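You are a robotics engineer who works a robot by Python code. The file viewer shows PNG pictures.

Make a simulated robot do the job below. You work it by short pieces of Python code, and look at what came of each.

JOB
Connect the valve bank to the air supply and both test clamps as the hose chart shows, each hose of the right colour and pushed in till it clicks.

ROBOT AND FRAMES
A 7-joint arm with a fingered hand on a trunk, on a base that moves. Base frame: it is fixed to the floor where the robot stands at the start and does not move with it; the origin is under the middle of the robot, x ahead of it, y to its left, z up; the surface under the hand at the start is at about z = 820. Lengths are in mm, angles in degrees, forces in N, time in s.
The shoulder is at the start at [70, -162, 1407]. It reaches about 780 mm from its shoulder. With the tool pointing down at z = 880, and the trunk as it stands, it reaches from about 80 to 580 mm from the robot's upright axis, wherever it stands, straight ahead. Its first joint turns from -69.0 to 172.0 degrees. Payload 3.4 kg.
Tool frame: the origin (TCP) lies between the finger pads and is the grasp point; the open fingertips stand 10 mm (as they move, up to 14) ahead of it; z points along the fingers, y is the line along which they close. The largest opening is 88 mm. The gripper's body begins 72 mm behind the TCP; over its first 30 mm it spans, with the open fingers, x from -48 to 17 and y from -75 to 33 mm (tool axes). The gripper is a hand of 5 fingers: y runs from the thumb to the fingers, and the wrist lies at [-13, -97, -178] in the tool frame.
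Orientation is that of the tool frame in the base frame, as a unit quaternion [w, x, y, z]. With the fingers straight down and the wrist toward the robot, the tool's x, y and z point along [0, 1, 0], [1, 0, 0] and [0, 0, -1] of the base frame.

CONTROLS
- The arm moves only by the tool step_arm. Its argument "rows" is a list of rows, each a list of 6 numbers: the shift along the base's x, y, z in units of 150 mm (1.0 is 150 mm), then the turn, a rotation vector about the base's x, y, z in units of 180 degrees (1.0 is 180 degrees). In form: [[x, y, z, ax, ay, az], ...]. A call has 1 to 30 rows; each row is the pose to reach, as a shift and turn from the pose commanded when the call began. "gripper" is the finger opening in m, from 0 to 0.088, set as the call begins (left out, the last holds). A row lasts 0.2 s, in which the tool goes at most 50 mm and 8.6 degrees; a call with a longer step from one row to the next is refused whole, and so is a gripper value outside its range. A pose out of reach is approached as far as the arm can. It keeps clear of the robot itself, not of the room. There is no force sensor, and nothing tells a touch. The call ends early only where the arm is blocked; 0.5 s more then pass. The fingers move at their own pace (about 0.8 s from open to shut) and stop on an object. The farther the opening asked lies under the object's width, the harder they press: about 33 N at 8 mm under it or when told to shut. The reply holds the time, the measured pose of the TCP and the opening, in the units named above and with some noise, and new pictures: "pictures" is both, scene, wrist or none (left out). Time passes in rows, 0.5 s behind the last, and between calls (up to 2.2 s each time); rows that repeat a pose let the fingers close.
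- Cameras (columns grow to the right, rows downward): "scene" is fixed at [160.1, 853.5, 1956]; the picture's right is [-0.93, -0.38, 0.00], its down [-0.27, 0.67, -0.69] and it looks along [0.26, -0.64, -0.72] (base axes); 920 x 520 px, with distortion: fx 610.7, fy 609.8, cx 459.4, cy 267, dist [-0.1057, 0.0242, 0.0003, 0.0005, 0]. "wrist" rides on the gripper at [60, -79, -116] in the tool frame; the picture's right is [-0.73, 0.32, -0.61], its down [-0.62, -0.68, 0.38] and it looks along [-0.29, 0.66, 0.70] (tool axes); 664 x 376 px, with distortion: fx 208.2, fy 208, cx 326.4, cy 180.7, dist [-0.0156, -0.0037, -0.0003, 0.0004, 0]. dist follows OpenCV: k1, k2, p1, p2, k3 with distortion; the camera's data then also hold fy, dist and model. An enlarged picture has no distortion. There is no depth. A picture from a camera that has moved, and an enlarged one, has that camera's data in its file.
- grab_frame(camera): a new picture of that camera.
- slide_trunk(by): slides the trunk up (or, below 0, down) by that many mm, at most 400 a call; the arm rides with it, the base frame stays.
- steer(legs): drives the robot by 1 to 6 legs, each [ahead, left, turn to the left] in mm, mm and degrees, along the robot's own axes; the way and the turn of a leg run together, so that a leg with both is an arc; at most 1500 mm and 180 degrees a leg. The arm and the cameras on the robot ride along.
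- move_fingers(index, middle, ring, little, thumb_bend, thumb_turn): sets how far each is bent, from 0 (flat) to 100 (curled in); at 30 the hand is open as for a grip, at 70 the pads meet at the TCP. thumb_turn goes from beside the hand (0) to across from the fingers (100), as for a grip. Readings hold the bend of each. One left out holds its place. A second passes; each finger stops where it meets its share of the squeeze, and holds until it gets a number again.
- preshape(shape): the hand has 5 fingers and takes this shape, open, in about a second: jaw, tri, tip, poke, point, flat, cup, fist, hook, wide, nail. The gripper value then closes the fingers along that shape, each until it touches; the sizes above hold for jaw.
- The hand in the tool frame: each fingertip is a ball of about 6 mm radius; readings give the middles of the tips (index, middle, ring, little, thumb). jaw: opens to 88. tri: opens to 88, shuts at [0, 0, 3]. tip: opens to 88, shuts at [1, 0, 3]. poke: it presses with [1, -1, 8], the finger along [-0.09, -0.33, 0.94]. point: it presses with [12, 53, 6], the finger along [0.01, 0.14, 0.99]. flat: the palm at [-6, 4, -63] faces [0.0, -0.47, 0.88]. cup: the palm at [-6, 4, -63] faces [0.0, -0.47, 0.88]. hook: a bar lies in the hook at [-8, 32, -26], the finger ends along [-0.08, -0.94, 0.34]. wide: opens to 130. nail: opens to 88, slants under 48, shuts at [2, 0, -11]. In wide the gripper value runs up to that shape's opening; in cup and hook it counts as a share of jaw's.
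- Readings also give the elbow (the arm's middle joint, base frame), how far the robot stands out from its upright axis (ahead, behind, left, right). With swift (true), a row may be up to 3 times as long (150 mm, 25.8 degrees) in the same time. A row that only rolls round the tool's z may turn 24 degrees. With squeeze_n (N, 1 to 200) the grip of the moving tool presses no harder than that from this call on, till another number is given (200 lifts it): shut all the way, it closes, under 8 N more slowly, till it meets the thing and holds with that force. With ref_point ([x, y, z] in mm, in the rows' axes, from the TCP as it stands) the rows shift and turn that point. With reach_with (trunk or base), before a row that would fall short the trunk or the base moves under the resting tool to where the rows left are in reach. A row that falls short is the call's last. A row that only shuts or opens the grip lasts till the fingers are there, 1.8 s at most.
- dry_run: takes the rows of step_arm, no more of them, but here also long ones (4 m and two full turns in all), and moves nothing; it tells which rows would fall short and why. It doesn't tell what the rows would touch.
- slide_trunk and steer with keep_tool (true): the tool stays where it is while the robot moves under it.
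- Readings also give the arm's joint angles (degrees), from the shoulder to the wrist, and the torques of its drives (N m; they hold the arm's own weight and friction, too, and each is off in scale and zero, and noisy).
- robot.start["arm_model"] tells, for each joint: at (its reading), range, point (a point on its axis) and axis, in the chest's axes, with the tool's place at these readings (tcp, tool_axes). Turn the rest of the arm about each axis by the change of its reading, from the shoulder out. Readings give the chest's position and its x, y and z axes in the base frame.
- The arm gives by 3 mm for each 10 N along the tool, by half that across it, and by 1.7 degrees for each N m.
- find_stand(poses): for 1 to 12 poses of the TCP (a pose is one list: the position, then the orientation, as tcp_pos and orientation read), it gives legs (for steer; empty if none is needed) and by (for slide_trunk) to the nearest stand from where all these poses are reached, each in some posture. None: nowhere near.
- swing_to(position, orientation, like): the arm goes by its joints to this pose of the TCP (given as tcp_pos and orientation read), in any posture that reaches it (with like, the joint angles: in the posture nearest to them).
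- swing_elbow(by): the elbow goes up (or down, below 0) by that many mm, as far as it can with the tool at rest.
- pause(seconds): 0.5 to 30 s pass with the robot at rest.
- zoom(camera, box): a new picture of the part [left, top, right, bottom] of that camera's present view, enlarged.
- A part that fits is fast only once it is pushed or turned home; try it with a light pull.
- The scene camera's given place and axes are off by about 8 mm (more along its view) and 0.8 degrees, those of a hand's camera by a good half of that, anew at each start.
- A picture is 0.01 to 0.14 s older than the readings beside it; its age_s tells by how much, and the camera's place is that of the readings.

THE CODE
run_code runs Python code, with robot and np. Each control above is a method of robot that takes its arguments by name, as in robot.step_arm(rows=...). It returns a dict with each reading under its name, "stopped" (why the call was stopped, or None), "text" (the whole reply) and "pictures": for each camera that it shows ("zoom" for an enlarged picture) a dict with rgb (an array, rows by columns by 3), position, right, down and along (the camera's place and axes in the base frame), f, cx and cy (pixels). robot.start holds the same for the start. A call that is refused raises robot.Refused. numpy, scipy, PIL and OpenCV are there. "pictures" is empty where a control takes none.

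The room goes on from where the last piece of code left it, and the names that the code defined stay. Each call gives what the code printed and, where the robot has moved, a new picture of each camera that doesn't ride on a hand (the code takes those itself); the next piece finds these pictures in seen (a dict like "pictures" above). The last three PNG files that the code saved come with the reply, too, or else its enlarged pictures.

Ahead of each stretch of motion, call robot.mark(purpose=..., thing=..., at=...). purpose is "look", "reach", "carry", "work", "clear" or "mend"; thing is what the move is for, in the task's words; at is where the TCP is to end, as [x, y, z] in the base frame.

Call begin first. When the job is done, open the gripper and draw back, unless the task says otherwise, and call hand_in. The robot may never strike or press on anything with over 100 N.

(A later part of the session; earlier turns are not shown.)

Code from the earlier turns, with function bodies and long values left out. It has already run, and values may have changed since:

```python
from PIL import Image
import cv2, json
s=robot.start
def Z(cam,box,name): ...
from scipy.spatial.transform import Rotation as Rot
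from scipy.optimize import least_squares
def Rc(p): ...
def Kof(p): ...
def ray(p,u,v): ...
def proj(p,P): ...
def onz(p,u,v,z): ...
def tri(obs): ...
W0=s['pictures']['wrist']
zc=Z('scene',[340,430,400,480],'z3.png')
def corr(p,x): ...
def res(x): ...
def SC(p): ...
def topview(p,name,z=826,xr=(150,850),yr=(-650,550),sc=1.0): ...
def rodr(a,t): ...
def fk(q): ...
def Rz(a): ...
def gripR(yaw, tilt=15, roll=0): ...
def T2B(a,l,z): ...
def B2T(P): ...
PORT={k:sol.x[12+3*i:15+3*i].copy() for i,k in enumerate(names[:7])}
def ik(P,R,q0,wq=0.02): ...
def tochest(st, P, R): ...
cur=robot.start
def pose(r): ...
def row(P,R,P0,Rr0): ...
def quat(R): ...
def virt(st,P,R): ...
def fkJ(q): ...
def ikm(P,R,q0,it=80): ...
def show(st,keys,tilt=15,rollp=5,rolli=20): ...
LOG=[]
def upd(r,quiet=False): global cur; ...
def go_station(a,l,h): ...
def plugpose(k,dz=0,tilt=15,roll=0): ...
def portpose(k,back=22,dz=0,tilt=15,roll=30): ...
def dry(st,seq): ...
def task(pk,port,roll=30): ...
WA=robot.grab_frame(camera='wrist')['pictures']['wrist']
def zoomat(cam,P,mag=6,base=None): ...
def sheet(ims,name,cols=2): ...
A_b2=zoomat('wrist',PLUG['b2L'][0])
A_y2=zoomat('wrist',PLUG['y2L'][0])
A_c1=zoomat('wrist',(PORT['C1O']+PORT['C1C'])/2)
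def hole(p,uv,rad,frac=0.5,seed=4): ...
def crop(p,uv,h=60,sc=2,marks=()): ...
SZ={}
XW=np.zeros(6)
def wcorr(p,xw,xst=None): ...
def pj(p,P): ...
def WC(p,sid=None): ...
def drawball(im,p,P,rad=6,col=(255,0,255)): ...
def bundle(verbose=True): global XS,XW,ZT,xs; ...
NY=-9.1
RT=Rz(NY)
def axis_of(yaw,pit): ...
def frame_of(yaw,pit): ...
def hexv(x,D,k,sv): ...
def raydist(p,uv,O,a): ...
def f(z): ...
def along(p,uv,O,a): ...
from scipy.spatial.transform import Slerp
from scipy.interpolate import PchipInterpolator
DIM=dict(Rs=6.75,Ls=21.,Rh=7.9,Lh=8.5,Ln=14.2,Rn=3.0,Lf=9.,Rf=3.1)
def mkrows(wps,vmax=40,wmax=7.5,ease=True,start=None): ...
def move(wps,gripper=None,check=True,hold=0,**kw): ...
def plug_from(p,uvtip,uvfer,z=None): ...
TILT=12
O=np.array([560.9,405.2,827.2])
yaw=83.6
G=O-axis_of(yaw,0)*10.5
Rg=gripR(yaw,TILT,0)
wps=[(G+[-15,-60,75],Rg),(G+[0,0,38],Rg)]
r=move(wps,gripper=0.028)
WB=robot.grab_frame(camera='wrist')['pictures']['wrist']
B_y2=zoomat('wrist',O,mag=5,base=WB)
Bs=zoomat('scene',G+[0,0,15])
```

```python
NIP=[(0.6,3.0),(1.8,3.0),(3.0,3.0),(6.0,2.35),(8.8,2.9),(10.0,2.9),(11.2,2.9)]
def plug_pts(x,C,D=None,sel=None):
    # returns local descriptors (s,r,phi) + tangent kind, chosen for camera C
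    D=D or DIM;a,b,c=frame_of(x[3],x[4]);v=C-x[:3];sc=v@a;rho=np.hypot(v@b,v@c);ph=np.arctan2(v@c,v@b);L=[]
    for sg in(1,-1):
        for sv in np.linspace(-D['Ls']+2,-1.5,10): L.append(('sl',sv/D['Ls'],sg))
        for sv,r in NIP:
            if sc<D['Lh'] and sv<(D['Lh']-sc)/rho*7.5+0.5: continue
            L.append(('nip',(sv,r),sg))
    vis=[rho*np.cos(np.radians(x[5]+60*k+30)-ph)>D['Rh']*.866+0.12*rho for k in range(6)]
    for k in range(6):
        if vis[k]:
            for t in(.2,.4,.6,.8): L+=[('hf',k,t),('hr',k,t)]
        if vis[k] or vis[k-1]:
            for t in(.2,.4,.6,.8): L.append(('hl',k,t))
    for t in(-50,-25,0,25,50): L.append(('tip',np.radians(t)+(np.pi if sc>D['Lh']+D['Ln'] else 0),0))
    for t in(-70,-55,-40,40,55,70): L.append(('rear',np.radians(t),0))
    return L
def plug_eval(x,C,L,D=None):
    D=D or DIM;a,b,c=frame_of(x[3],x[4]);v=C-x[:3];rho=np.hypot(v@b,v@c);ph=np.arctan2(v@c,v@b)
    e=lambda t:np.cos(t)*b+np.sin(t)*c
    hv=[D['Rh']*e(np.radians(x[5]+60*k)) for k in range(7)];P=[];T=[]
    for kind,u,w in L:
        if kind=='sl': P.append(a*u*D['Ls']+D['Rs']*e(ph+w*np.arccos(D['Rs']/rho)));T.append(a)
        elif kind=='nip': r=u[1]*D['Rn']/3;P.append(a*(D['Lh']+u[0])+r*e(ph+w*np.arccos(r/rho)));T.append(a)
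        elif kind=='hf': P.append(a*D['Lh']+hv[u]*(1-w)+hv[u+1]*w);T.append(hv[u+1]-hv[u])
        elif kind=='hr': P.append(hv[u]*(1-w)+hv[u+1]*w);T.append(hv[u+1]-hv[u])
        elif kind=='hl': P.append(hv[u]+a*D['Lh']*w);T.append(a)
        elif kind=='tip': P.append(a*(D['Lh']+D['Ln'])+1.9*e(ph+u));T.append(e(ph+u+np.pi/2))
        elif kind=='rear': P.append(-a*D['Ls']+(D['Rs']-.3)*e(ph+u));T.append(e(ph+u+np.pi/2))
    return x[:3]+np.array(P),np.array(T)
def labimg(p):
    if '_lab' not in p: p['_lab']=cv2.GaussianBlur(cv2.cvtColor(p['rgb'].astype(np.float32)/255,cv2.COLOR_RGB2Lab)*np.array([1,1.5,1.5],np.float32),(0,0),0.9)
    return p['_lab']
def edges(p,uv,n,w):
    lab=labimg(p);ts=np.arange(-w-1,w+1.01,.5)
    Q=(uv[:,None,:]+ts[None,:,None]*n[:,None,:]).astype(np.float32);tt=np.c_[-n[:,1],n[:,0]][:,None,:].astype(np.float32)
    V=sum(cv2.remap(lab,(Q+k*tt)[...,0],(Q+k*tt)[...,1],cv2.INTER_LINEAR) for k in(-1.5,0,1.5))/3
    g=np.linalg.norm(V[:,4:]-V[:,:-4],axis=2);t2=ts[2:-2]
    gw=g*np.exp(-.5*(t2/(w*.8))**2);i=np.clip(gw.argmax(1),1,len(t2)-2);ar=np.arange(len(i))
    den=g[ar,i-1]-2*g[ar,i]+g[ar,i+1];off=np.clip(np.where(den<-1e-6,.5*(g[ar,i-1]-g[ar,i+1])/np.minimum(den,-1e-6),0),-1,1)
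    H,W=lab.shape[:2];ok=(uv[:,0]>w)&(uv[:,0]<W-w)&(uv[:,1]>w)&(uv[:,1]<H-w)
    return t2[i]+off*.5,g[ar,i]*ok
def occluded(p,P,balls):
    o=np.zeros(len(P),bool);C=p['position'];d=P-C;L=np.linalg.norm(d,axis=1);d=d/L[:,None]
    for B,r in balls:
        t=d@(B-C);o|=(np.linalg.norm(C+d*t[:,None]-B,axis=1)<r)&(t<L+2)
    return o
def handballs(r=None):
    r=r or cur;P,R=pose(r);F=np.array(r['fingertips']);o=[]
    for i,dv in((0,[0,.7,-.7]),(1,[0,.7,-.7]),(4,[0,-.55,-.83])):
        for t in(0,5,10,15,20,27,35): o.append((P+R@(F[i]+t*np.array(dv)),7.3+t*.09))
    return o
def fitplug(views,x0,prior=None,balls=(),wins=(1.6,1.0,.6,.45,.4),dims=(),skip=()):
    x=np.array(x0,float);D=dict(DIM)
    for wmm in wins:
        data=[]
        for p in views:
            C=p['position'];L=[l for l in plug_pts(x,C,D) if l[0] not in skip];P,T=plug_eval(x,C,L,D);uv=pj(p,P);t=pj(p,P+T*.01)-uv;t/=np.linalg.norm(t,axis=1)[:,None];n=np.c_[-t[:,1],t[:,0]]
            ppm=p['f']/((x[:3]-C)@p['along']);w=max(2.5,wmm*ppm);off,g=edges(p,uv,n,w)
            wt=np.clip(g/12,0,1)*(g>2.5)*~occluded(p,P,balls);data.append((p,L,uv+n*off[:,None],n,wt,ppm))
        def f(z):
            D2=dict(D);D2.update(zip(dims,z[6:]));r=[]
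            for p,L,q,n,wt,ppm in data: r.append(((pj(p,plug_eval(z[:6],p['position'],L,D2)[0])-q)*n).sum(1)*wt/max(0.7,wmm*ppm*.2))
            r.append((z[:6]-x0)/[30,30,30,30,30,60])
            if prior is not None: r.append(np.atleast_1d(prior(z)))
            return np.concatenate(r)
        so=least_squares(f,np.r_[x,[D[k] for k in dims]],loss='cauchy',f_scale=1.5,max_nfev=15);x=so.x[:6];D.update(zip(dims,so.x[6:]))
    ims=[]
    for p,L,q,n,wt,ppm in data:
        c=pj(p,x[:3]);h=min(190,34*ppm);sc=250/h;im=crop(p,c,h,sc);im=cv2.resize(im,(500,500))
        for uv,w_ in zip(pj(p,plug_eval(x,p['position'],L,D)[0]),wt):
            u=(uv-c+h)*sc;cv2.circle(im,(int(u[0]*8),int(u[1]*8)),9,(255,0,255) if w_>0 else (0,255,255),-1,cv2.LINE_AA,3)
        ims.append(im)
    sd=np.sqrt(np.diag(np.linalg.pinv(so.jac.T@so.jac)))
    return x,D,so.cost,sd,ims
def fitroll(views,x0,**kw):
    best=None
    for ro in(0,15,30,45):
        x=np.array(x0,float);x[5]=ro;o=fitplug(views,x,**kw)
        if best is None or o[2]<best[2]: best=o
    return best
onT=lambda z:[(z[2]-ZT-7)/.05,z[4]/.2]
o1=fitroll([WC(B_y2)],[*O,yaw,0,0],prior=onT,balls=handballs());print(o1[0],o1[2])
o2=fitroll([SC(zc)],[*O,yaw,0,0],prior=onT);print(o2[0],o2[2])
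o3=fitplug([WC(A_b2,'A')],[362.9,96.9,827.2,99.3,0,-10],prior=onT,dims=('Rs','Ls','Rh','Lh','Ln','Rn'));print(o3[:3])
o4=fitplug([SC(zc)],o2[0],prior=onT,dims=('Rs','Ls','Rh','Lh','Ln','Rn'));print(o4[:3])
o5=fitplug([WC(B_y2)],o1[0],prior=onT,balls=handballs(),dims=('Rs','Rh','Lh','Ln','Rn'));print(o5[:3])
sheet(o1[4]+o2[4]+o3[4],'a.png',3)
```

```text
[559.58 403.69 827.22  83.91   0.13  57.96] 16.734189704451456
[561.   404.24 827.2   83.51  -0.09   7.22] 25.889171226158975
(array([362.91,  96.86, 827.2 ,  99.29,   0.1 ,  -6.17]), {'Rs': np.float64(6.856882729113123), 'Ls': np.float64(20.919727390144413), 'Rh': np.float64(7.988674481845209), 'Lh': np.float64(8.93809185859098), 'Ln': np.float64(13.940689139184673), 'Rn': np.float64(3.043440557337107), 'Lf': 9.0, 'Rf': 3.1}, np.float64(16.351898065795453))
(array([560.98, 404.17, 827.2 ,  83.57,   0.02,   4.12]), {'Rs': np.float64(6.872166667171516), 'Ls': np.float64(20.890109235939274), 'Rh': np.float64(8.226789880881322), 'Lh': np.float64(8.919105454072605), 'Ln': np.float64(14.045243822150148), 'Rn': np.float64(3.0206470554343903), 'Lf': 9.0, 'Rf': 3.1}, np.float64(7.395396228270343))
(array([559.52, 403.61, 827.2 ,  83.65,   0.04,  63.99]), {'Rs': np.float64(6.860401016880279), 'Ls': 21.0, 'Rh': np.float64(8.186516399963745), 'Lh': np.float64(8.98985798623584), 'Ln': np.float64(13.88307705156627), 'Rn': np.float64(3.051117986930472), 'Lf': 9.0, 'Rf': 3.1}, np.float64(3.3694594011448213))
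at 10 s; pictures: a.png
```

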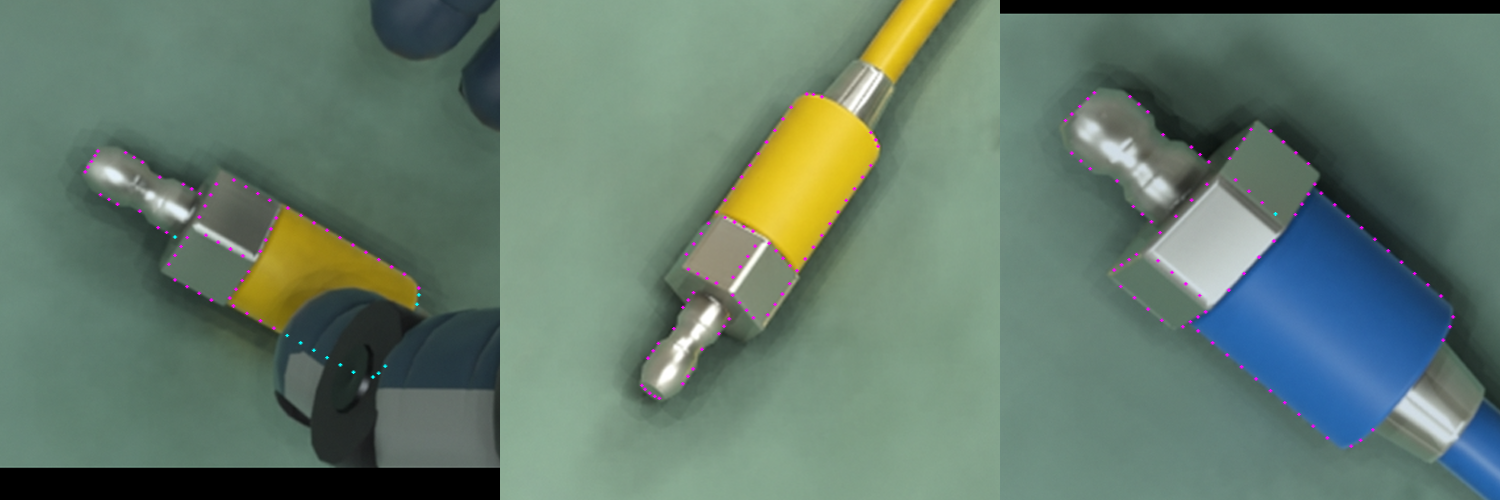

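```python
DIM.update(Rs=6.86,Ls=21.,Rh=8.2,Lh=9.,Ln=14.,Rn=3.03)
def plug_pts(x,C,D=None,sel=None):
    D=D or DIM;a,b,c=frame_of(x[3],x[4]);v=C-x[:3];sc=v@a;rho=np.hypot(v@b,v@c);ph=np.arctan2(v@c,v@b);L=[]
    for sg in(1,-1):
        for sv in np.linspace(-D['Ls']+2,-1.5,12): L.append(('sl',sv/D['Ls'],sg))
        for sv,r in NIP:
            if sc<D['Lh'] and sv<(D['Lh']-sc)/rho*7.5+0.5: continue
            L.append(('nip',(sv,r),sg))
    m=[rho*np.cos(np.radians(x[5]+60*k+30)-ph)-D['Rh']*.866 for k in range(6)]
    for k in range(6):
        if m[k]>.3*rho:
            for t in(.2,.4,.6,.8): L+=[('hf',k,t),('hr',k,t)]
        if (m[k]>0)!=(m[k-1]>0):
            for t in(.2,.35,.5,.65,.8): L.append(('hl',k,t))
    for t in(-50,-25,0,25,50): L.append(('tip',np.radians(t)+(np.pi if sc>D['Lh']+D['Ln'] else 0),0))
    for t in(-70,-55,-40,40,55,70): L.append(('rear',np.radians(t),0))
    return L
def fitroll(views,x0,rolls=(0,10,20,30,40,50),**kw):
    best=None
    for ro in rolls:
        x=np.array(x0,float);x[5]=ro;o=fitplug(views,x,**kw)
        if best is None or o[2]<best[2]: best=o
    return best
o1=fitroll([WC(B_y2)],o1[0],prior=onT,balls=handballs());print(o1[0],o1[2])
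o2=fitroll([SC(zc)],o2[0],prior=onT);print(o2[0],o2[2])
o3=fitroll([WC(A_b2,'A')],[362.9,96.9,827.2,99.3,0,-10],prior=onT);print(o3[0],o3[2])
for v,o,bl in(([WC(B_y2)],o1,handballs()),([SC(zc)],o2,()),([WC(A_b2,'A')],o3,())):
    oo=fitplug(v,o[0],prior=onT,balls=bl,dims=('Rs','Rh','Lh','Ln','Rn'));print(oo[0],{k:round(float(w),2) for k,w in oo[1].items()},oo[2])
sheet(o1[4]+o2[4]+o3[4],'a.png',3)
```

```text
[559.53 403.57 827.19  83.57  -0.07  63.23] 4.176388326610937
[560.98 404.17 827.2   83.69   0.25   3.38] 4.28036656895442
[362.9   96.87 827.18  99.33   0.24  45.94] 16.236831195932957
[559.53 403.6  827.2   83.64   0.03  63.23] {'Rs': 6.86, 'Ls': 21.0, 'Rh': 8.17, 'Lh': 8.99, 'Ln': 13.89, 'Rn': 3.05, 'Lf': 9.0, 'Rf': 3.1} 2.376948342802035
[560.99 404.21 827.2   83.62   0.11   3.74] {'Rs': 6.87, 'Ls': 21.0, 'Rh': 8.22, 'Lh': 8.89, 'Ln': 14.04, 'Rn': 3.02, 'Lf': 9.0, 'Rf': 3.1} 3.3523568859213646
[362.9   96.91 827.2   99.3    0.34  51.78] {'Rs': 6.86, 'Ls': 21.0, 'Rh': 8.03, 'Lh': 8.93, 'Ln': 13.9, 'Rn': 3.04, 'Lf': 9.0, 'Rf': 3.1} 15.421491345498813
at 10 s; pictures: a.png
```

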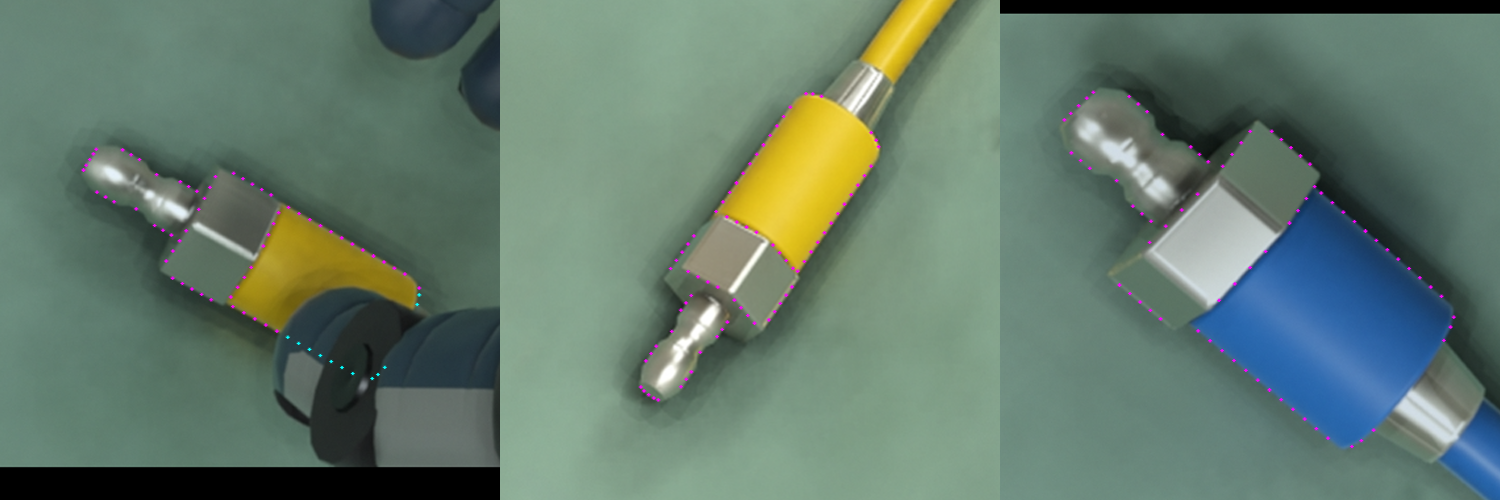

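```python
def pinchpose(x,tilt=None,roll=0,dz=0):
    tilt=TILT if tilt is None else tilt
    R=gripR(x[3],tilt,roll);a=axis_of(x[3],0)
    P=np.array(x[:3])-a*11.3-R@np.array([0.6,0,2.7])
    low=min((P+R@np.array(t))[2] for t in([8.2,13,3.1],[-7.3,13,2.7],[0.7,-13,2.4]))
    P[2]+=max(0,ZT+6.1-low)+dz
    return P,R
def shut(w=0.0,**kw):
    r=upd(robot.step_arm(rows=[[0]*6],gripper=w,**kw));print(r['bend'],r['fingertips']);return r
xp=o1[0].copy();xp[:2]=[559.8,403.7]
Pg,Rg=pinchpose(xp);print(Pg)
r=move([(Pg,Rg)],vmax=14)
P,R=pose(cur);print([(P+R@np.array(t)).round(1) for t in cur['fingertips']])
C_w=zoomat('wrist',xp[:3],mag=5);C_s=zoomat('scene',xp[:3])
o=fitplug([WC(C_w)],xp,prior=onT,balls=handballs());print(o[0],o[2], 'in tool',R.T@(o[0][:3]-P))
sheet([C_w,crop(C_s,pj(SC(C_s),xp[:3]),125,2)],'a.png',2)
```

```text
[558.41 391.33 830.46]
t 10.9 stop None tcpT [487.72 476.23 832.2 ] w 28.4 q [  54.   54.  -85.  112. -159.   68.  -75.] base [30.4, 401.7, 20.8] chestz 1195.6
  rows 3 err [-1.77  1.51  1.74] [-0.06 -0.21 -0.12]
[array([577.7, 399.4, 830.9]), array([576.5, 384.2, 828.3]), array([546.5, 364. , 872.5]), array([544.9, 353.1, 876.5]), array([536. , 396.6, 830.3])]
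[560.87 402.6  827.22  83.66   0.08  61.96] 7.152534553034713 in tool [8.64 2.85 6.94]
at 11 s; pictures: scene, a.png
```

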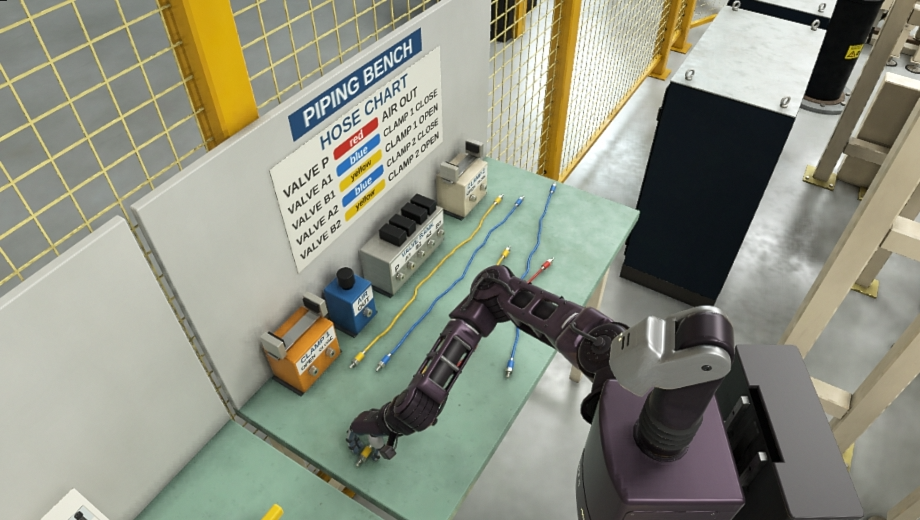

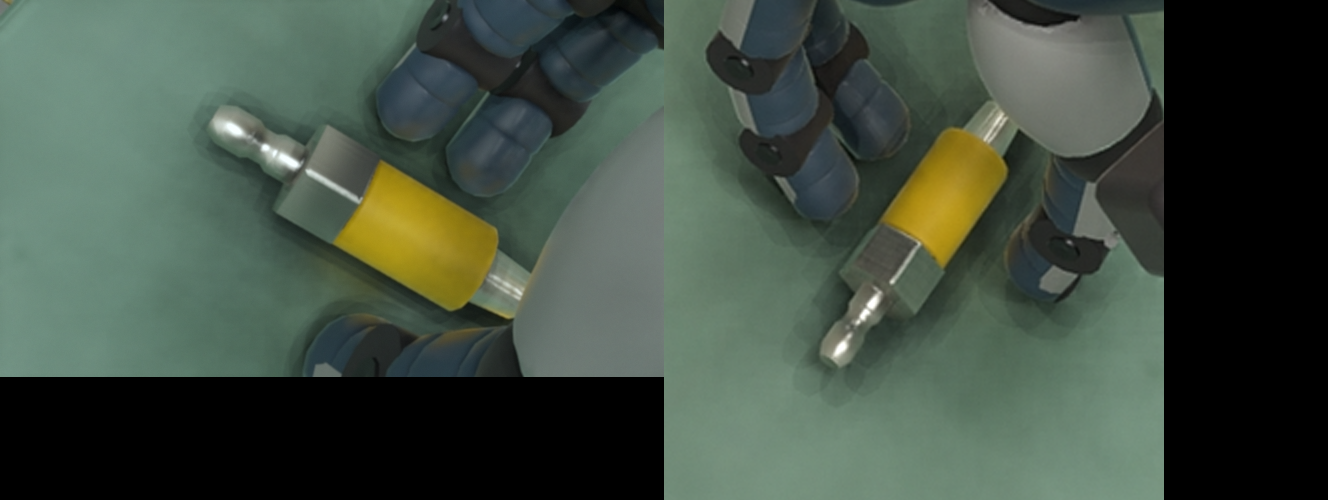

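```python
for p,r in((W0,s),(WA,LOG[1]),(WB,LOG[3]),(C_w,LOG[4])):
    P,R=pose(r);print(R.T@(p['position']-P),(R.T@Rc(p)).round(4).ravel().tolist())
print(robot.dry_run(rows=[[0]*6])['text'])
P,R=pose(cur);tips=P+np.array(cur['fingertips'])@R.T;print(tips)
for r in LOG: 
    q=np.array(r['joint angles']);p,_,_=fk(q);H=np.array(r['chest axes']).T;print(H@p+r['chest position']-np.array(r['tcp_pos']),r['chest position'],r['robot x, y, heading'])
im=C_s['rgb'].copy();p=SC(C_s)
for i in(0,1,4): drawball(im,p,tips[i])
im2=C_w['rgb'].copy();p=WC(C_w)
for i in(0,1,4): drawball(im2,p,tips[i])
sheet([crop(dict(rgb=im),pj(SC(C_s),xp[:3])+[0,-20],110,3),cv2.resize(im2,None,fx=1.5,fy=1.5)],'a.png',2)
```

```text
[  59.94  -76.52 -117.63] [-0.7253, -0.6241, -0.2907, 0.3229, -0.6813, 0.657, -0.608, 0.3826, 0.6957]
[  59.8   -77.94 -116.83] [-0.7262, -0.6236, -0.2894, 0.3204, -0.6795, 0.66, -0.6082, 0.3865, 0.6934]
[  59.59  -79.07 -115.45] [-0.7264, -0.6236, -0.289, 0.3223, -0.6805, 0.6583, -0.607, 0.3851, 0.6952]
[  59.29  -76.38 -116.93] [-0.726, -0.6239, -0.2894, 0.3232, -0.6809, 0.6573, -0.607, 0.3837, 0.696]
every row is in reach
fingertips at the last pose, as now bent (base frame): [[578.0, 399.0, 830.0], [577.0, 384.0, 827.0], [548.0, 363.0, 872.0], [546.0, 352.0, 876.0], [537.0, 395.0, 830.0]]
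[[577.66 399.44 830.94]
 [576.53 384.18 828.32]
 [546.46 363.98 872.51]
 [544.9  353.12 876.52]
 [535.97 396.61 830.31]]
[-0.86  4.03  0.95] [31.2, 397.6, 1408.2] [30.5, 401.6, 20.8]
[-0.65  3.03  0.57] [30.9, 396.6, 1197.1] [30.4, 401.7, 20.8]
[-0.53  2.39  0.8 ] [31.0, 396.6, 1197.1] [30.4, 401.7, 20.8]
[-0.9   2.49 -0.84] [32.1, 398.1, 1195.6] [30.4, 401.7, 20.8]
[ 0.28  3.04 -0.74] [32.0, 398.1, 1195.6] [30.4, 401.7, 20.8]
at 11 s; pictures: scene, a.png
```

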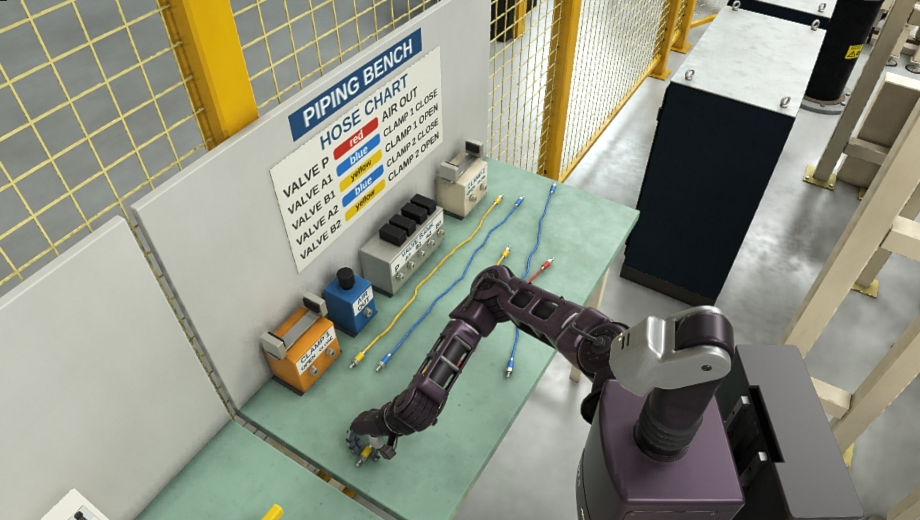

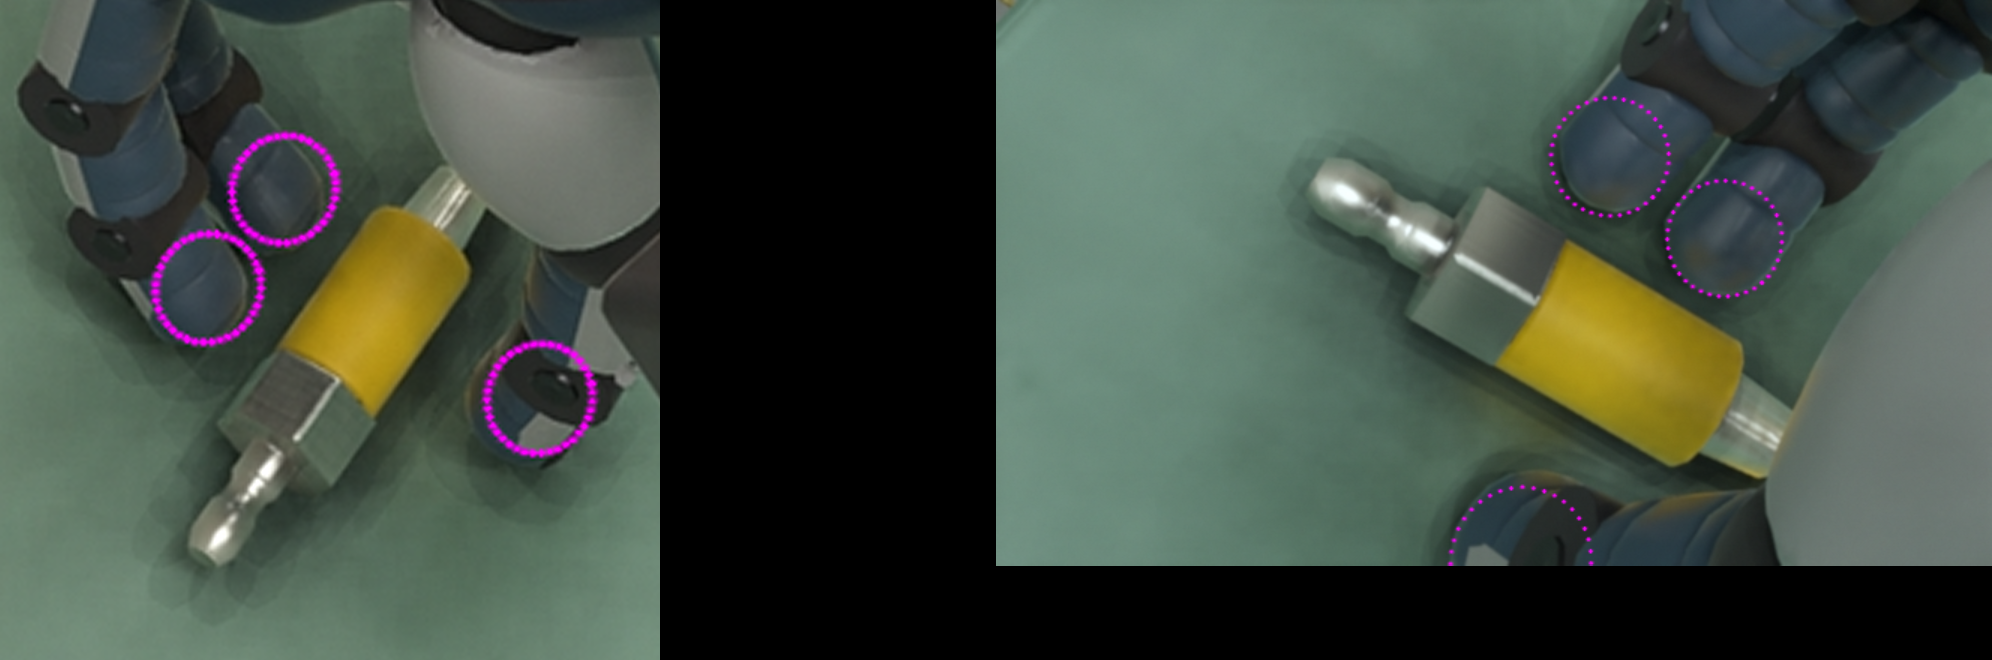

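```python
Ms=[pose(r)[1].T@Rc(p) for p,r in((W0,s),(WA,LOG[1]),(WB,LOG[3]),(C_w,LOG[4]))]
RCT=Rot.from_matrix(Ms).mean().as_matrix();CT=np.array([59.7,-78.,-116.7])
def toolof(p):
    R=Rc(p)@RCT.T; return np.array(p['position'])-R@CT,R
def intool(p):
    q={k:v for k,v in p.items()};q['position']=CT.copy();q['right'],q['down'],q['along']=RCT.T;return wcorr(q,XW)
def getcmd():
    F=np.array(cur['fingertips']);acc=[]
    for d in np.linspace(0,1,6,endpoint=False):
        r=robot.dry_run(rows=[[d/150]*3+[0,0,0]]);acc.append(np.array(r['fingertips at the last pose, as now bent (base frame)'])-d)
    Y=np.mean(acc,0);Rr,_=Rot.align_vectors(Y-Y.mean(0),F-F.mean(0));R=Rr.as_matrix()
    return Y.mean(0)-R@F.mean(0),R
CMD=getcmd();P,R=pose(cur);print(CMD[0],P,toolof(C_w)[0],np.degrees(Rot.from_matrix(CMD[1]@R.T).as_rotvec()))
def balls_tool(r=None):
    F=np.array((r or cur)['fingertips']);o=[]
    for i,dv,r0 in((0,[0,.7,-.7],6.3),(1,[0,.7,-.7],6.3),(4,[0,-.55,-.83],7.8)):
        for t in(0,5,10,15,20,27,35): o.append((F[i]+t*np.array(dv),r0+t*.09))
    return o
# plug in the tool frame: use a frame with z flipped so that the fit's angles stay small
FL=np.diag([1,-1,-1.])
def flip(p):
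    q=dict(p)
    for k in('position','right','down','along'): q[k]=FL@p[k]
    return q
def inhand(p,x0=None,prior=None,**kw):
    q=flip(intool(p));x0=np.array([11.5,0,-5.5,0,-TILT,0]) if x0 is None else x0
    bl=[(FL@b,r) for b,r in balls_tool()]
    o=fitroll([q],x0,balls=bl,prior=prior,wins=(2.5,1.6,1.0,.6,.45,.4),**kw);x=o[0];a=FL@axis_of(x[3],x[4]);O=FL@x[:3]
    print('in tool: origin',O,'tip',O+a*23,'yaw/pitch/roll',x[3:],'cost',round(o[2],1),'sd',o[3])
    return o,O,a
o,Oh,ah=inhand(C_w,np.array([9.3,-1,-7.5,0,-12,0.]));sheet(o[4],'a.png',1)
```

```text
[557.66 392.39 831.63] [556.9 393.1 832.2] [558.33 392.54 832.24] [-0.26  0.52  0.76]
in tool: origin [9.15 1.19 6.75] tip [31.68  1.04 11.37] yaw/pitch/roll [  0.38 -11.59   1.35] cost 4.2 sd [0.09 0.11 0.18 0.19 0.29 0.62]
at 11 s; pictures: scene, a.png
```

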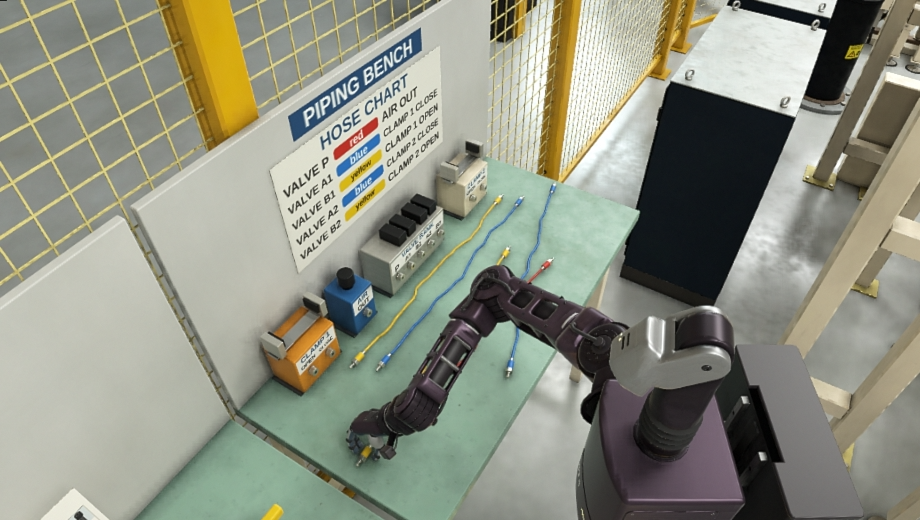

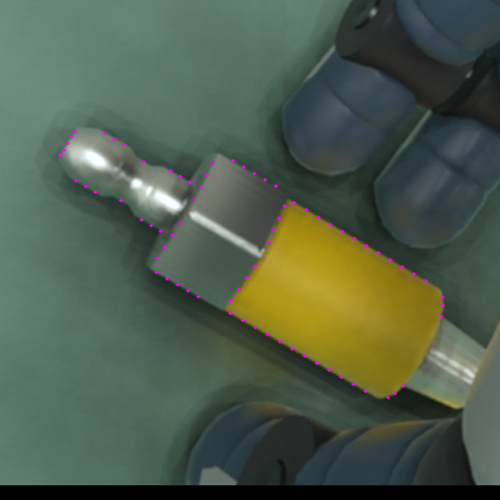

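```python
CP=CMD[0].copy()
def step(rows,**kw):
    global CP
    r=robot.step_arm(rows=[[float(c) for c in w] for w in rows],**kw)
    upd(r)
    if r['stopped'] or 'short' in r['text']: print(r['text']); CP=getcmd()[0]
    else: CP=CP+np.array(rows[-1][:3])*150
    return r
def cpose(): return CP.copy(),pose(cur)[1]
def move(wps,gripper=None,check=True,hold=0,**kw):
    ex={k:kw.pop(k) for k in list(kw) if k in('squeeze_n','reach_with')}
    rows=mkrows(wps,start=cpose(),**kw);rows+= [rows[-1]]*hold
    assert len(rows)<=30,len(rows)
    if check:
        d=robot.dry_run(rows=rows)['text'].split('\n')[0]
        if 'every row' not in d: print('NOT MOVED:',d); return None
    if gripper is not None: ex['gripper']=gripper
    r=step(rows,**ex);P,R=pose(r)
    print('  rows',len(rows),'err',B2T(P-wps[-1][0]),np.degrees(Rot.from_matrix(R@wps[-1][1].T).as_rotvec()))
    return r
def shift(d,n=1,rot=(0,0,0),**kw):
    return step([list(np.array(d,float)*(i+1)/n/150)+list(np.array(rot,float)*(i+1)/n/180) for i in range(n)],**kw)
def shut(w=0.0,**kw):
    r=step([[0]*6],gripper=w,**kw);print(r['bend'],r['fingertips']);return r
R=pose(cur)[1]
shift(R@np.array([-2.4,1.0,0.8]))
shut()
D_w=zoomat('wrist',xp[:3],mag=5);D_s=zoomat('scene',xp[:3])
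o,Oh,ah=inhand(D_w);sheet(o[4]+[D_w,crop(D_s,pj(SC(D_s),xp[:3]),125,2)],'a.png',3)
```

```text
t 11.5 stop None tcpT [490.03 474.47 831.9 ] w 28.4 q [  54.   54.  -85.  112. -158.   68.  -76.] base [30.4, 401.7, 20.8] chestz 1195.6
t 13.3 stop None tcpT [489.33 473.75 831.5 ] w 4.3 q [  54.   55.  -85.  112. -158.   68.  -76.] base [30.4, 401.7, 20.8] chestz 1195.6
[68.0, 68.0, 98.0, 99.0, 65.0, 100.0] [[7.1, 8.4, 3.6], [-7.9, 9.0, 2.7], [-21.6, -5.8, -49.4], [-30.2, -6.1, -54.5], [0.8, -10.8, 2.0]]
in tool: origin [11.09 -1.59  7.03] tip [33.63 -2.47 11.52] yaw/pitch/roll [  2.23 -11.26  59.96] cost 9.3 sd [0.09 0.15 0.22 0.22 0.31 0.85]
at 13 s; pictures: scene, a.png
```

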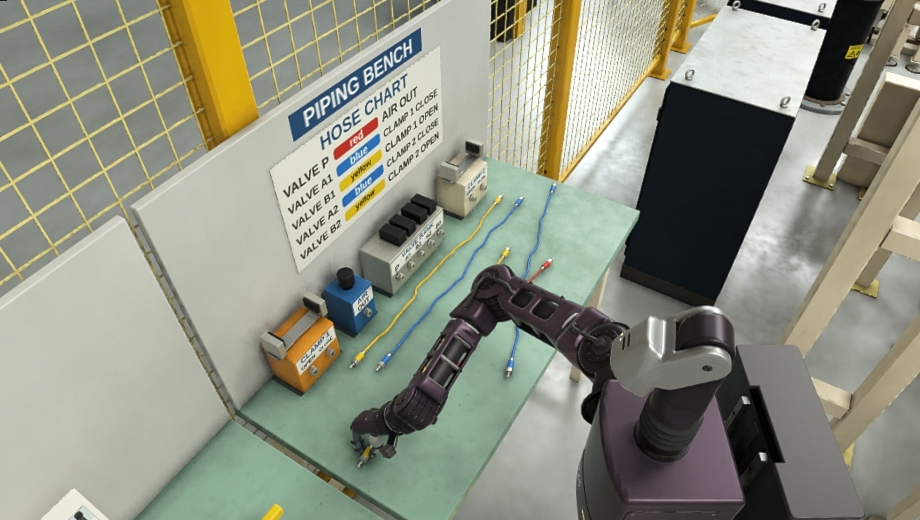

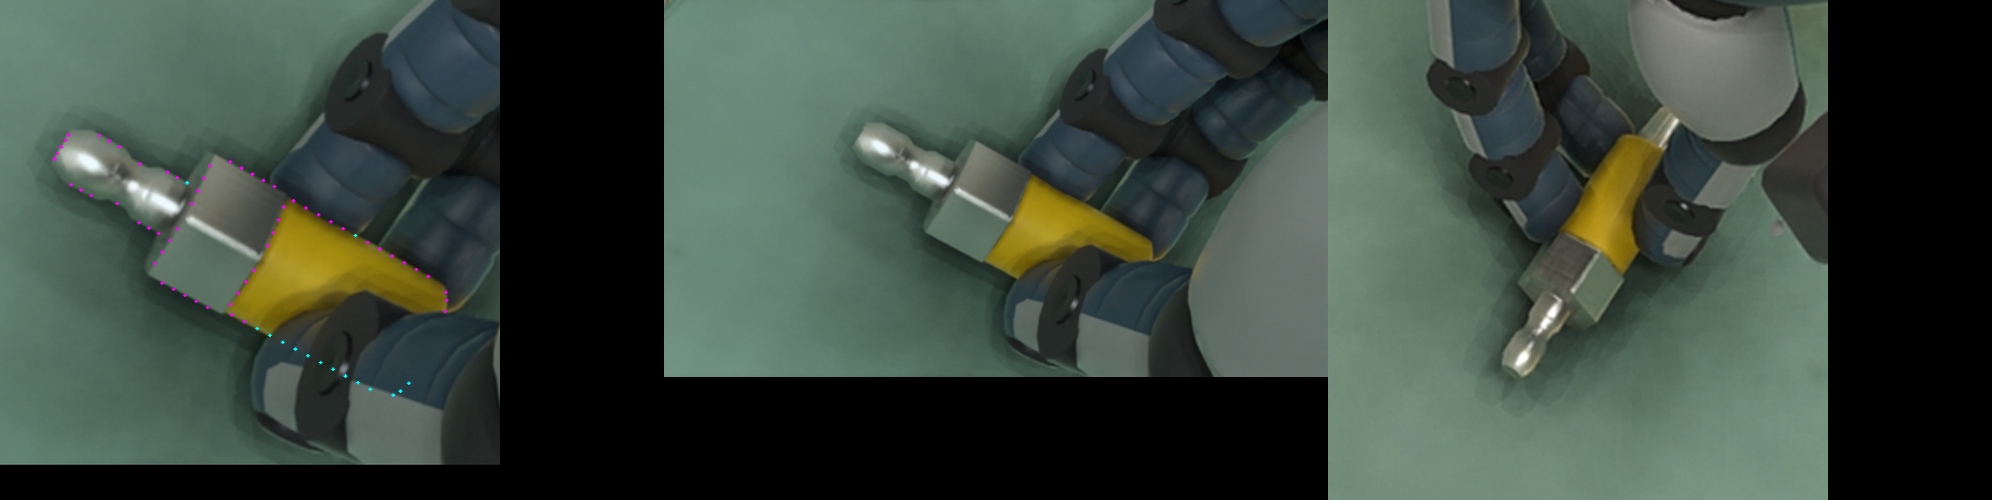

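```python
def align(port,Oh,ah,gap,roll=30,dz=0,dl=0):
    # tool pose that puts the held plug on the port's axis, its tip `gap` before the mouth
    e2=np.array([0,1.,0]);e2=e2-ah*(e2@ah);e2/=np.linalg.norm(e2);Bt=np.c_[ah,e2,np.cross(ah,e2)]
    R=gripR(NY,0,roll)@Bt.T
    tip=PORT[port]+T2B(-gap,dl,dz)
    return tip-R@(Oh+ah*23),R
Pa,Ra=align('C1O',Oh,ah,45)
robot.mark(purpose='carry',thing='yellow hose, plug for CLAMP 1 OPEN',at=[float(c) for c in align('C1O',Oh,ah,0)[0]])
P0,R0_=cpose()
wps=[(P0+[0,0,22],R0_,14),(T2B(520,470,880),gripR(55,TILT,8)),(T2B(565,425,882),gripR(15,TILT,20)),(Pa,Ra)]
r=move(wps);print(r['bend'],r['fingertips'])
WE=robot.grab_frame(camera='wrist')['pictures']['wrist']
Image.fromarray(WE['rgb']).resize((1328,752),Image.LANCZOS).save('w0.png')
def held(mag=5.5):
    P,R=pose(cur);return zoomat('wrist',P+R@np.array([14,0,7.]),mag=mag)
E_w=held();o,Oh,ah=inhand(E_w,o[0]);E_p=zoomat('wrist',PORT['C1O'],base=WE);E_s=zoomat('scene',Pa,mag=4)
sheet(o[4]+[E_p,E_s],'a.png',2)
```

```text
t 17.1 stop None tcpT [592.57 400.76 880.3 ] w 3.8 q [  90.   51. -113.   83.  -98.   70.  -17.] base [30.4, 401.7, 20.8] chestz 1194.8
  rows 17 err [-0.08  0.49  1.01] [-0.17  0.15 -0.12]
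[68.0, 68.0, 100.0, 100.0, 65.0, 100.0] [[7.1, 7.0, 3.8], [-6.8, 9.6, 3.6], [-22.5, -3.3, -54.5], [-31.1, -4.9, -58.9], [0.8, -10.8, 2.0]]
in tool: origin [10.65 -2.1   8.28] tip [32.8  -3.86 14.21] yaw/pitch/roll [  4.53 -14.95  59.76] cost 9.9 sd [0.14 0.18 0.28 0.28 0.46 1.01]
at 17 s; pictures: scene, w0.png, a.png
```

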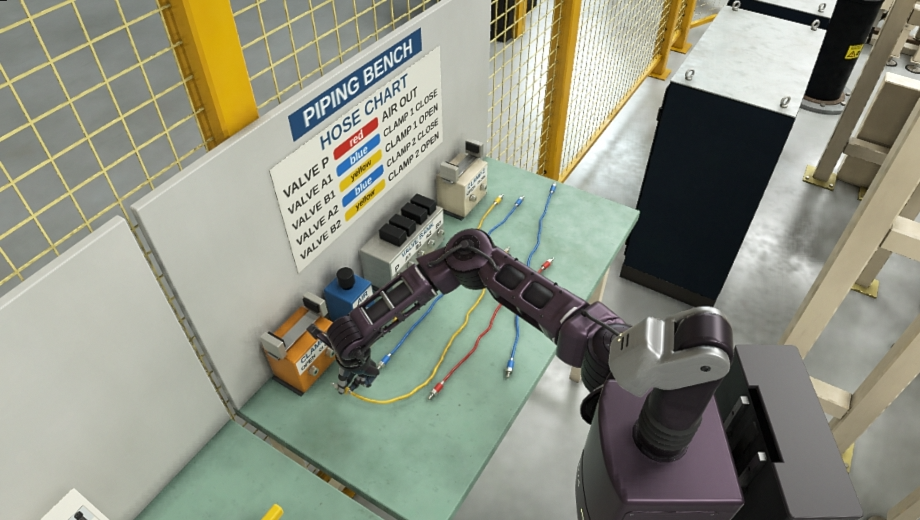

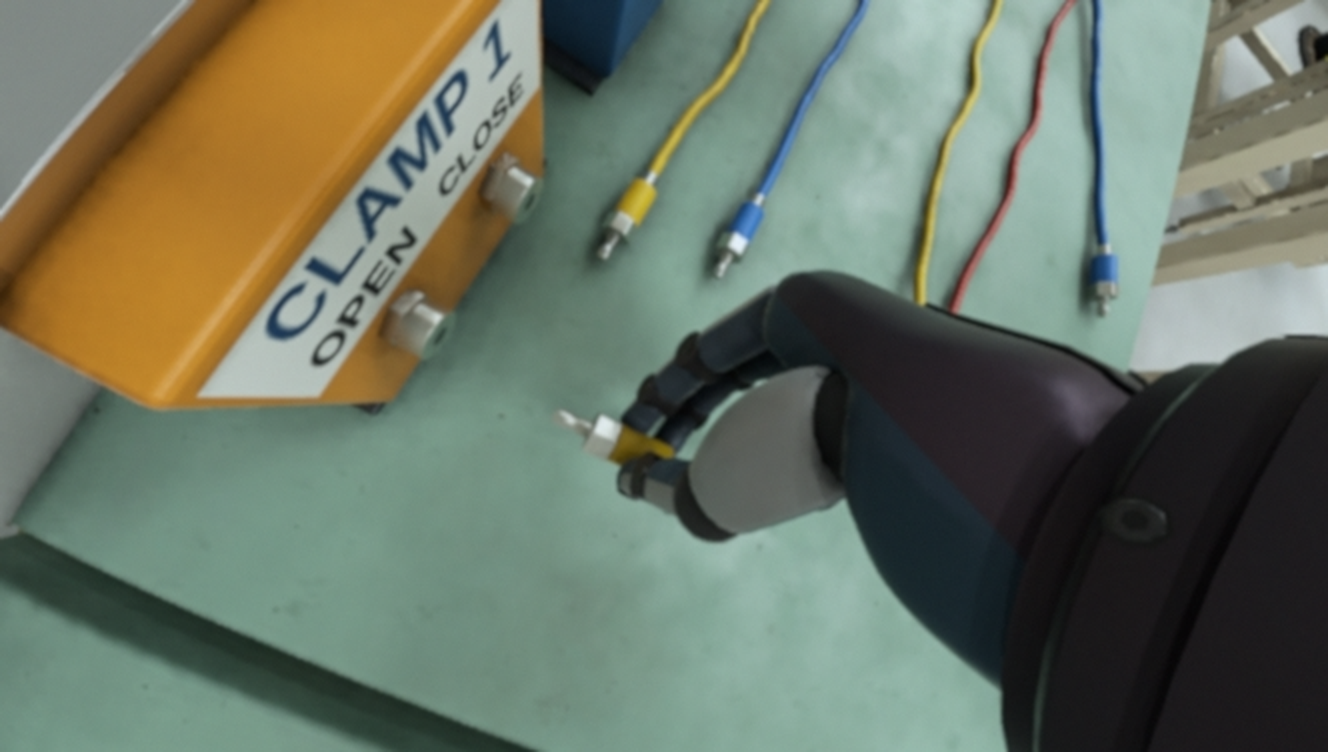

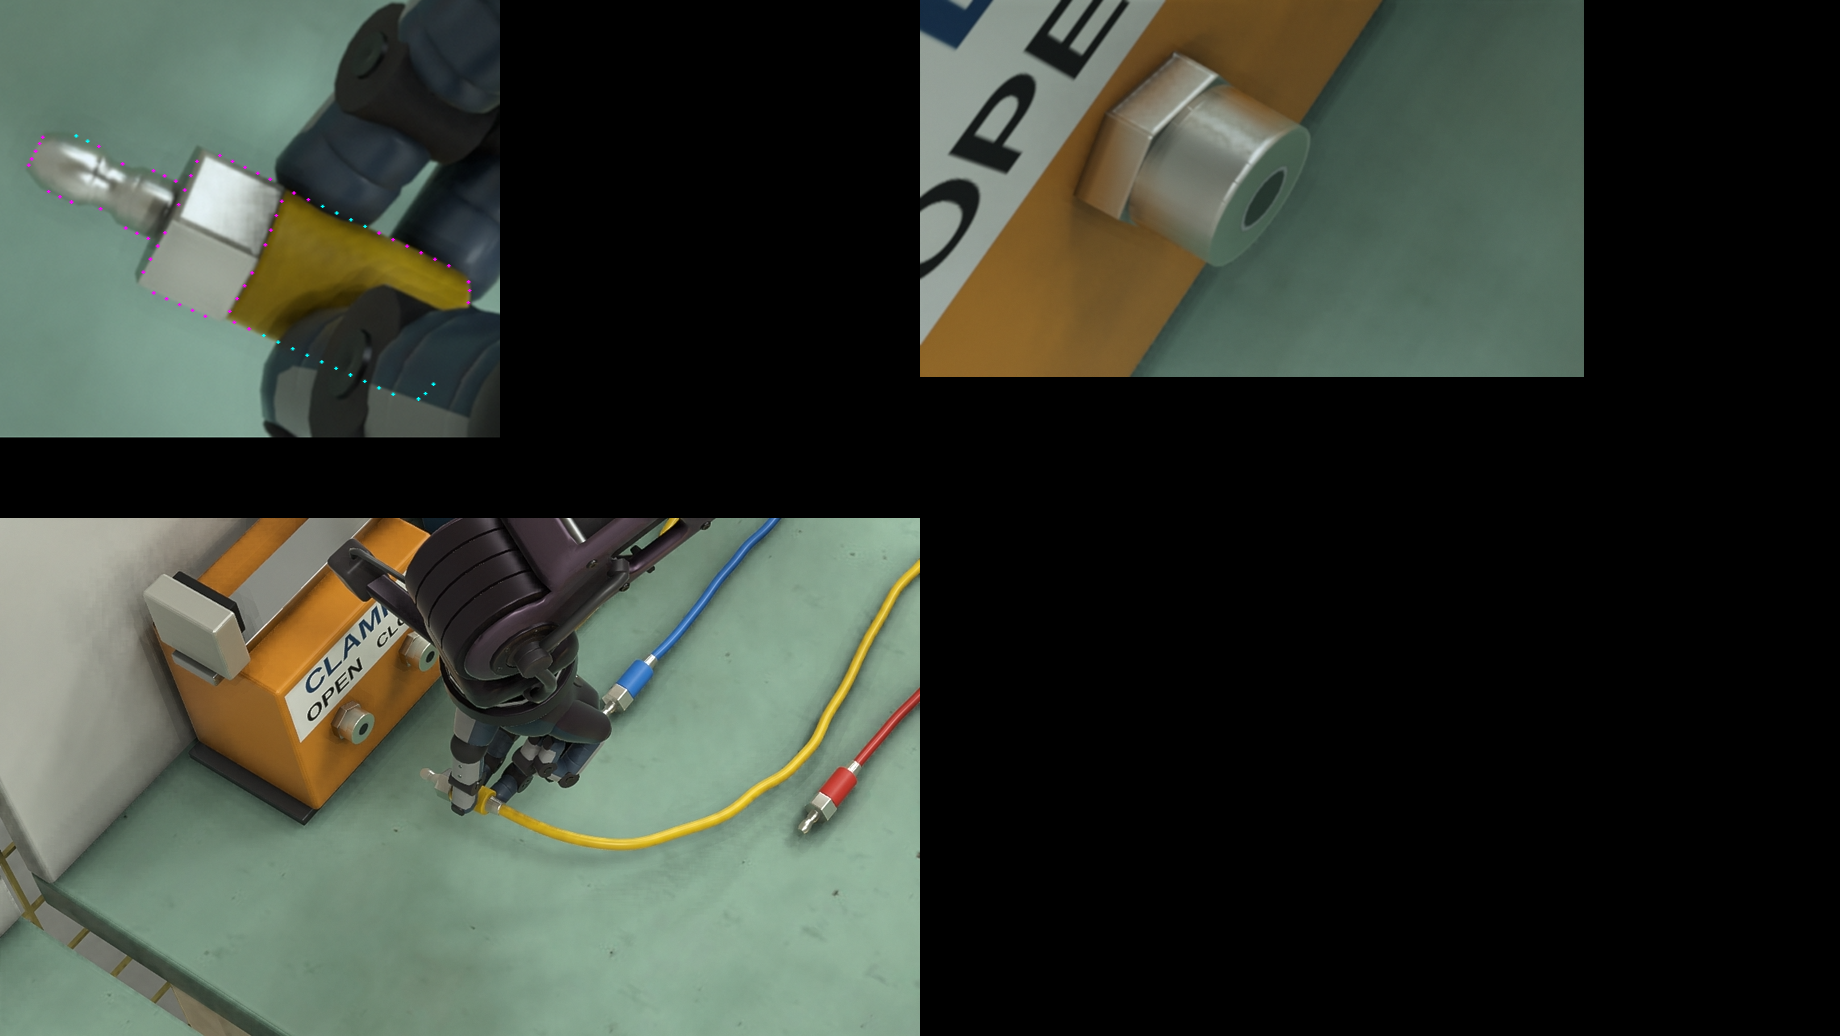

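```python
PD=dict(Rp=9.0,Rh=3.4,Lp=10.)
def port_pts(X,C,D):
    n=RT[:,0];l=RT[:,1];u=np.array([0,0,1.]);v=C-X;ph=np.arctan2(v@u,v@l);rho=np.hypot(v@u,v@l);front=-(v@n)/np.linalg.norm(v);L=[]
    if front>0.1:
        for t in np.linspace(0,2*np.pi,24,endpoint=False): L.append(('h',t,0))
    if front>0.03:
        for t in np.linspace(-80,80,17): L.append(('f',ph+np.pi+np.radians(t),0))
    else:
        for t in np.linspace(-80,80,17): L.append(('f',ph+np.radians(t),0))
    for sg in(1,-1):
        for sv in np.linspace(1.5,8,9): L.append(('s',ph+sg*np.arccos(9/rho),sv))
    return L
def port_eval(X,L,D):
    n=RT[:,0];l=RT[:,1];u=np.array([0,0,1.]);P=[];T=[]
    for k,t,sv in L:
        e=np.cos(t)*l+np.sin(t)*u;g=-np.sin(t)*l+np.cos(t)*u
        if k=='h':P.append(e*D['Rh']);T.append(g)
        elif k=='f':P.append(e*(D['Rp']-.15)+n*.15);T.append(g)
        else:P.append(e*D['Rp']+n*sv);T.append(n)
    return X+np.array(P),np.array(T)
def fitport(views,X0,prior=None,dims=(),wins=(2.5,1.5,.9,.5,.35,.3),balls=(),sig=30):
    X=np.array(X0,float);D=dict(PD)
    for wmm in wins:
        data=[]
        for p in views:
            C=p['position'];L=port_pts(X,C,D);P,T=port_eval(X,L,D);uv=pj(p,P);t=pj(p,P+T*.01)-uv;t/=np.linalg.norm(t,axis=1)[:,None];n=np.c_[-t[:,1],t[:,0]]
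            ppm=p['f']/((X-C)@p['along']);w=max(2.5,wmm*ppm);off,g=edges(p,uv,n,w)
            wt=np.clip(g/12,0,1)*(g>2)*~occluded(p,P,balls);data.append((p,L,uv+n*off[:,None],n,wt,ppm))
        def f(z):
            D2=dict(D);D2.update(zip(dims,z[3:]));r=[((pj(p,port_eval(z[:3],L,D2)[0])-q)*n).sum(1)*wt/max(.7,wmm*ppm*.2) for p,L,q,n,wt,ppm in data]
            r.append((z[:3]-X0)/(sig if wmm<1 else min(sig,2)))
            if prior is not None:r.append(np.atleast_1d(prior(z)))
            return np.concatenate(r)
        so=least_squares(f,np.r_[X,[D[k] for k in dims]],loss='cauchy',f_scale=1.5,max_nfev=15);X=so.x[:3];D.update(zip(dims,so.x[3:]))
    ims=[]
    for p,L,q,n,wt,ppm in data:
        c=pj(p,X+RT[:,0]*2);h=min(190,18*ppm);sc=250/h;im=cv2.resize(crop(p,c,h,sc),(500,500))
        for uv,w_ in zip(pj(p,port_eval(X,L,D)[0]),wt):
            u=(uv-c+h)*sc;cv2.circle(im,(int(u[0]*8),int(u[1]*8)),9,(255,0,255) if w_>0 else (0,255,255),-1,cv2.LINE_AA,3)
        ims.append(im)
    return X,D,so.cost,np.sqrt(np.diag(np.linalg.pinv(so.jac.T@so.jac))),ims
ims=[]
for v in (WC(A_c1,'A'),SC(SZ['C1O']),WC(E_p)):
    X0=PORT['C1O'].copy()
    if len(ims)==2:
        c,m=hole(E_p,(343,198),35,seed=6);o_,r_=ray(v,*c);X0=o_+r_*((X0-o_)@r_);print(B2T(X0))
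    d=(X0-v['position']);d/=np.linalg.norm(d)
    q=fitport([v],X0,dims=('Rp','Rh'),prior=lambda z:(z[:3]-X0)@d/.05,wins=(1.2,.9,.5,.35,.3));print(B2T(q[0]),q[1],q[2]);ims+=q[4]
sheet(ims,'a.png',3)
o,Oh,ah=inhand(held(),o[0])
```

```text
[672.98 403.66 875.85] {'Rp': np.float64(9.116588433624868), 'Rh': np.float64(3.3435800364197235), 'Lp': 10.0} 12.097311141353533
[672.89 403.65 875.7 ] {'Rp': np.float64(8.719061455507527), 'Rh': np.float64(3.3670257686810507), 'Lp': 10.0} 9.454768500409225
[672.59 402.61 875.66]
[672.6  402.56 875.66] {'Rp': np.float64(8.949141341722992), 'Rh': np.float64(3.4663034832519815), 'Lp': 10.0} 7.272941282109639
in tool: origin [10.64 -2.09  8.28] tip [32.79 -3.84 14.24] yaw/pitch/roll [  4.52 -15.02  -0.61] cost 9.4 sd [0.15 0.19 0.3  0.29 0.48 1.04]
at 17 s; pictures: a.png
```

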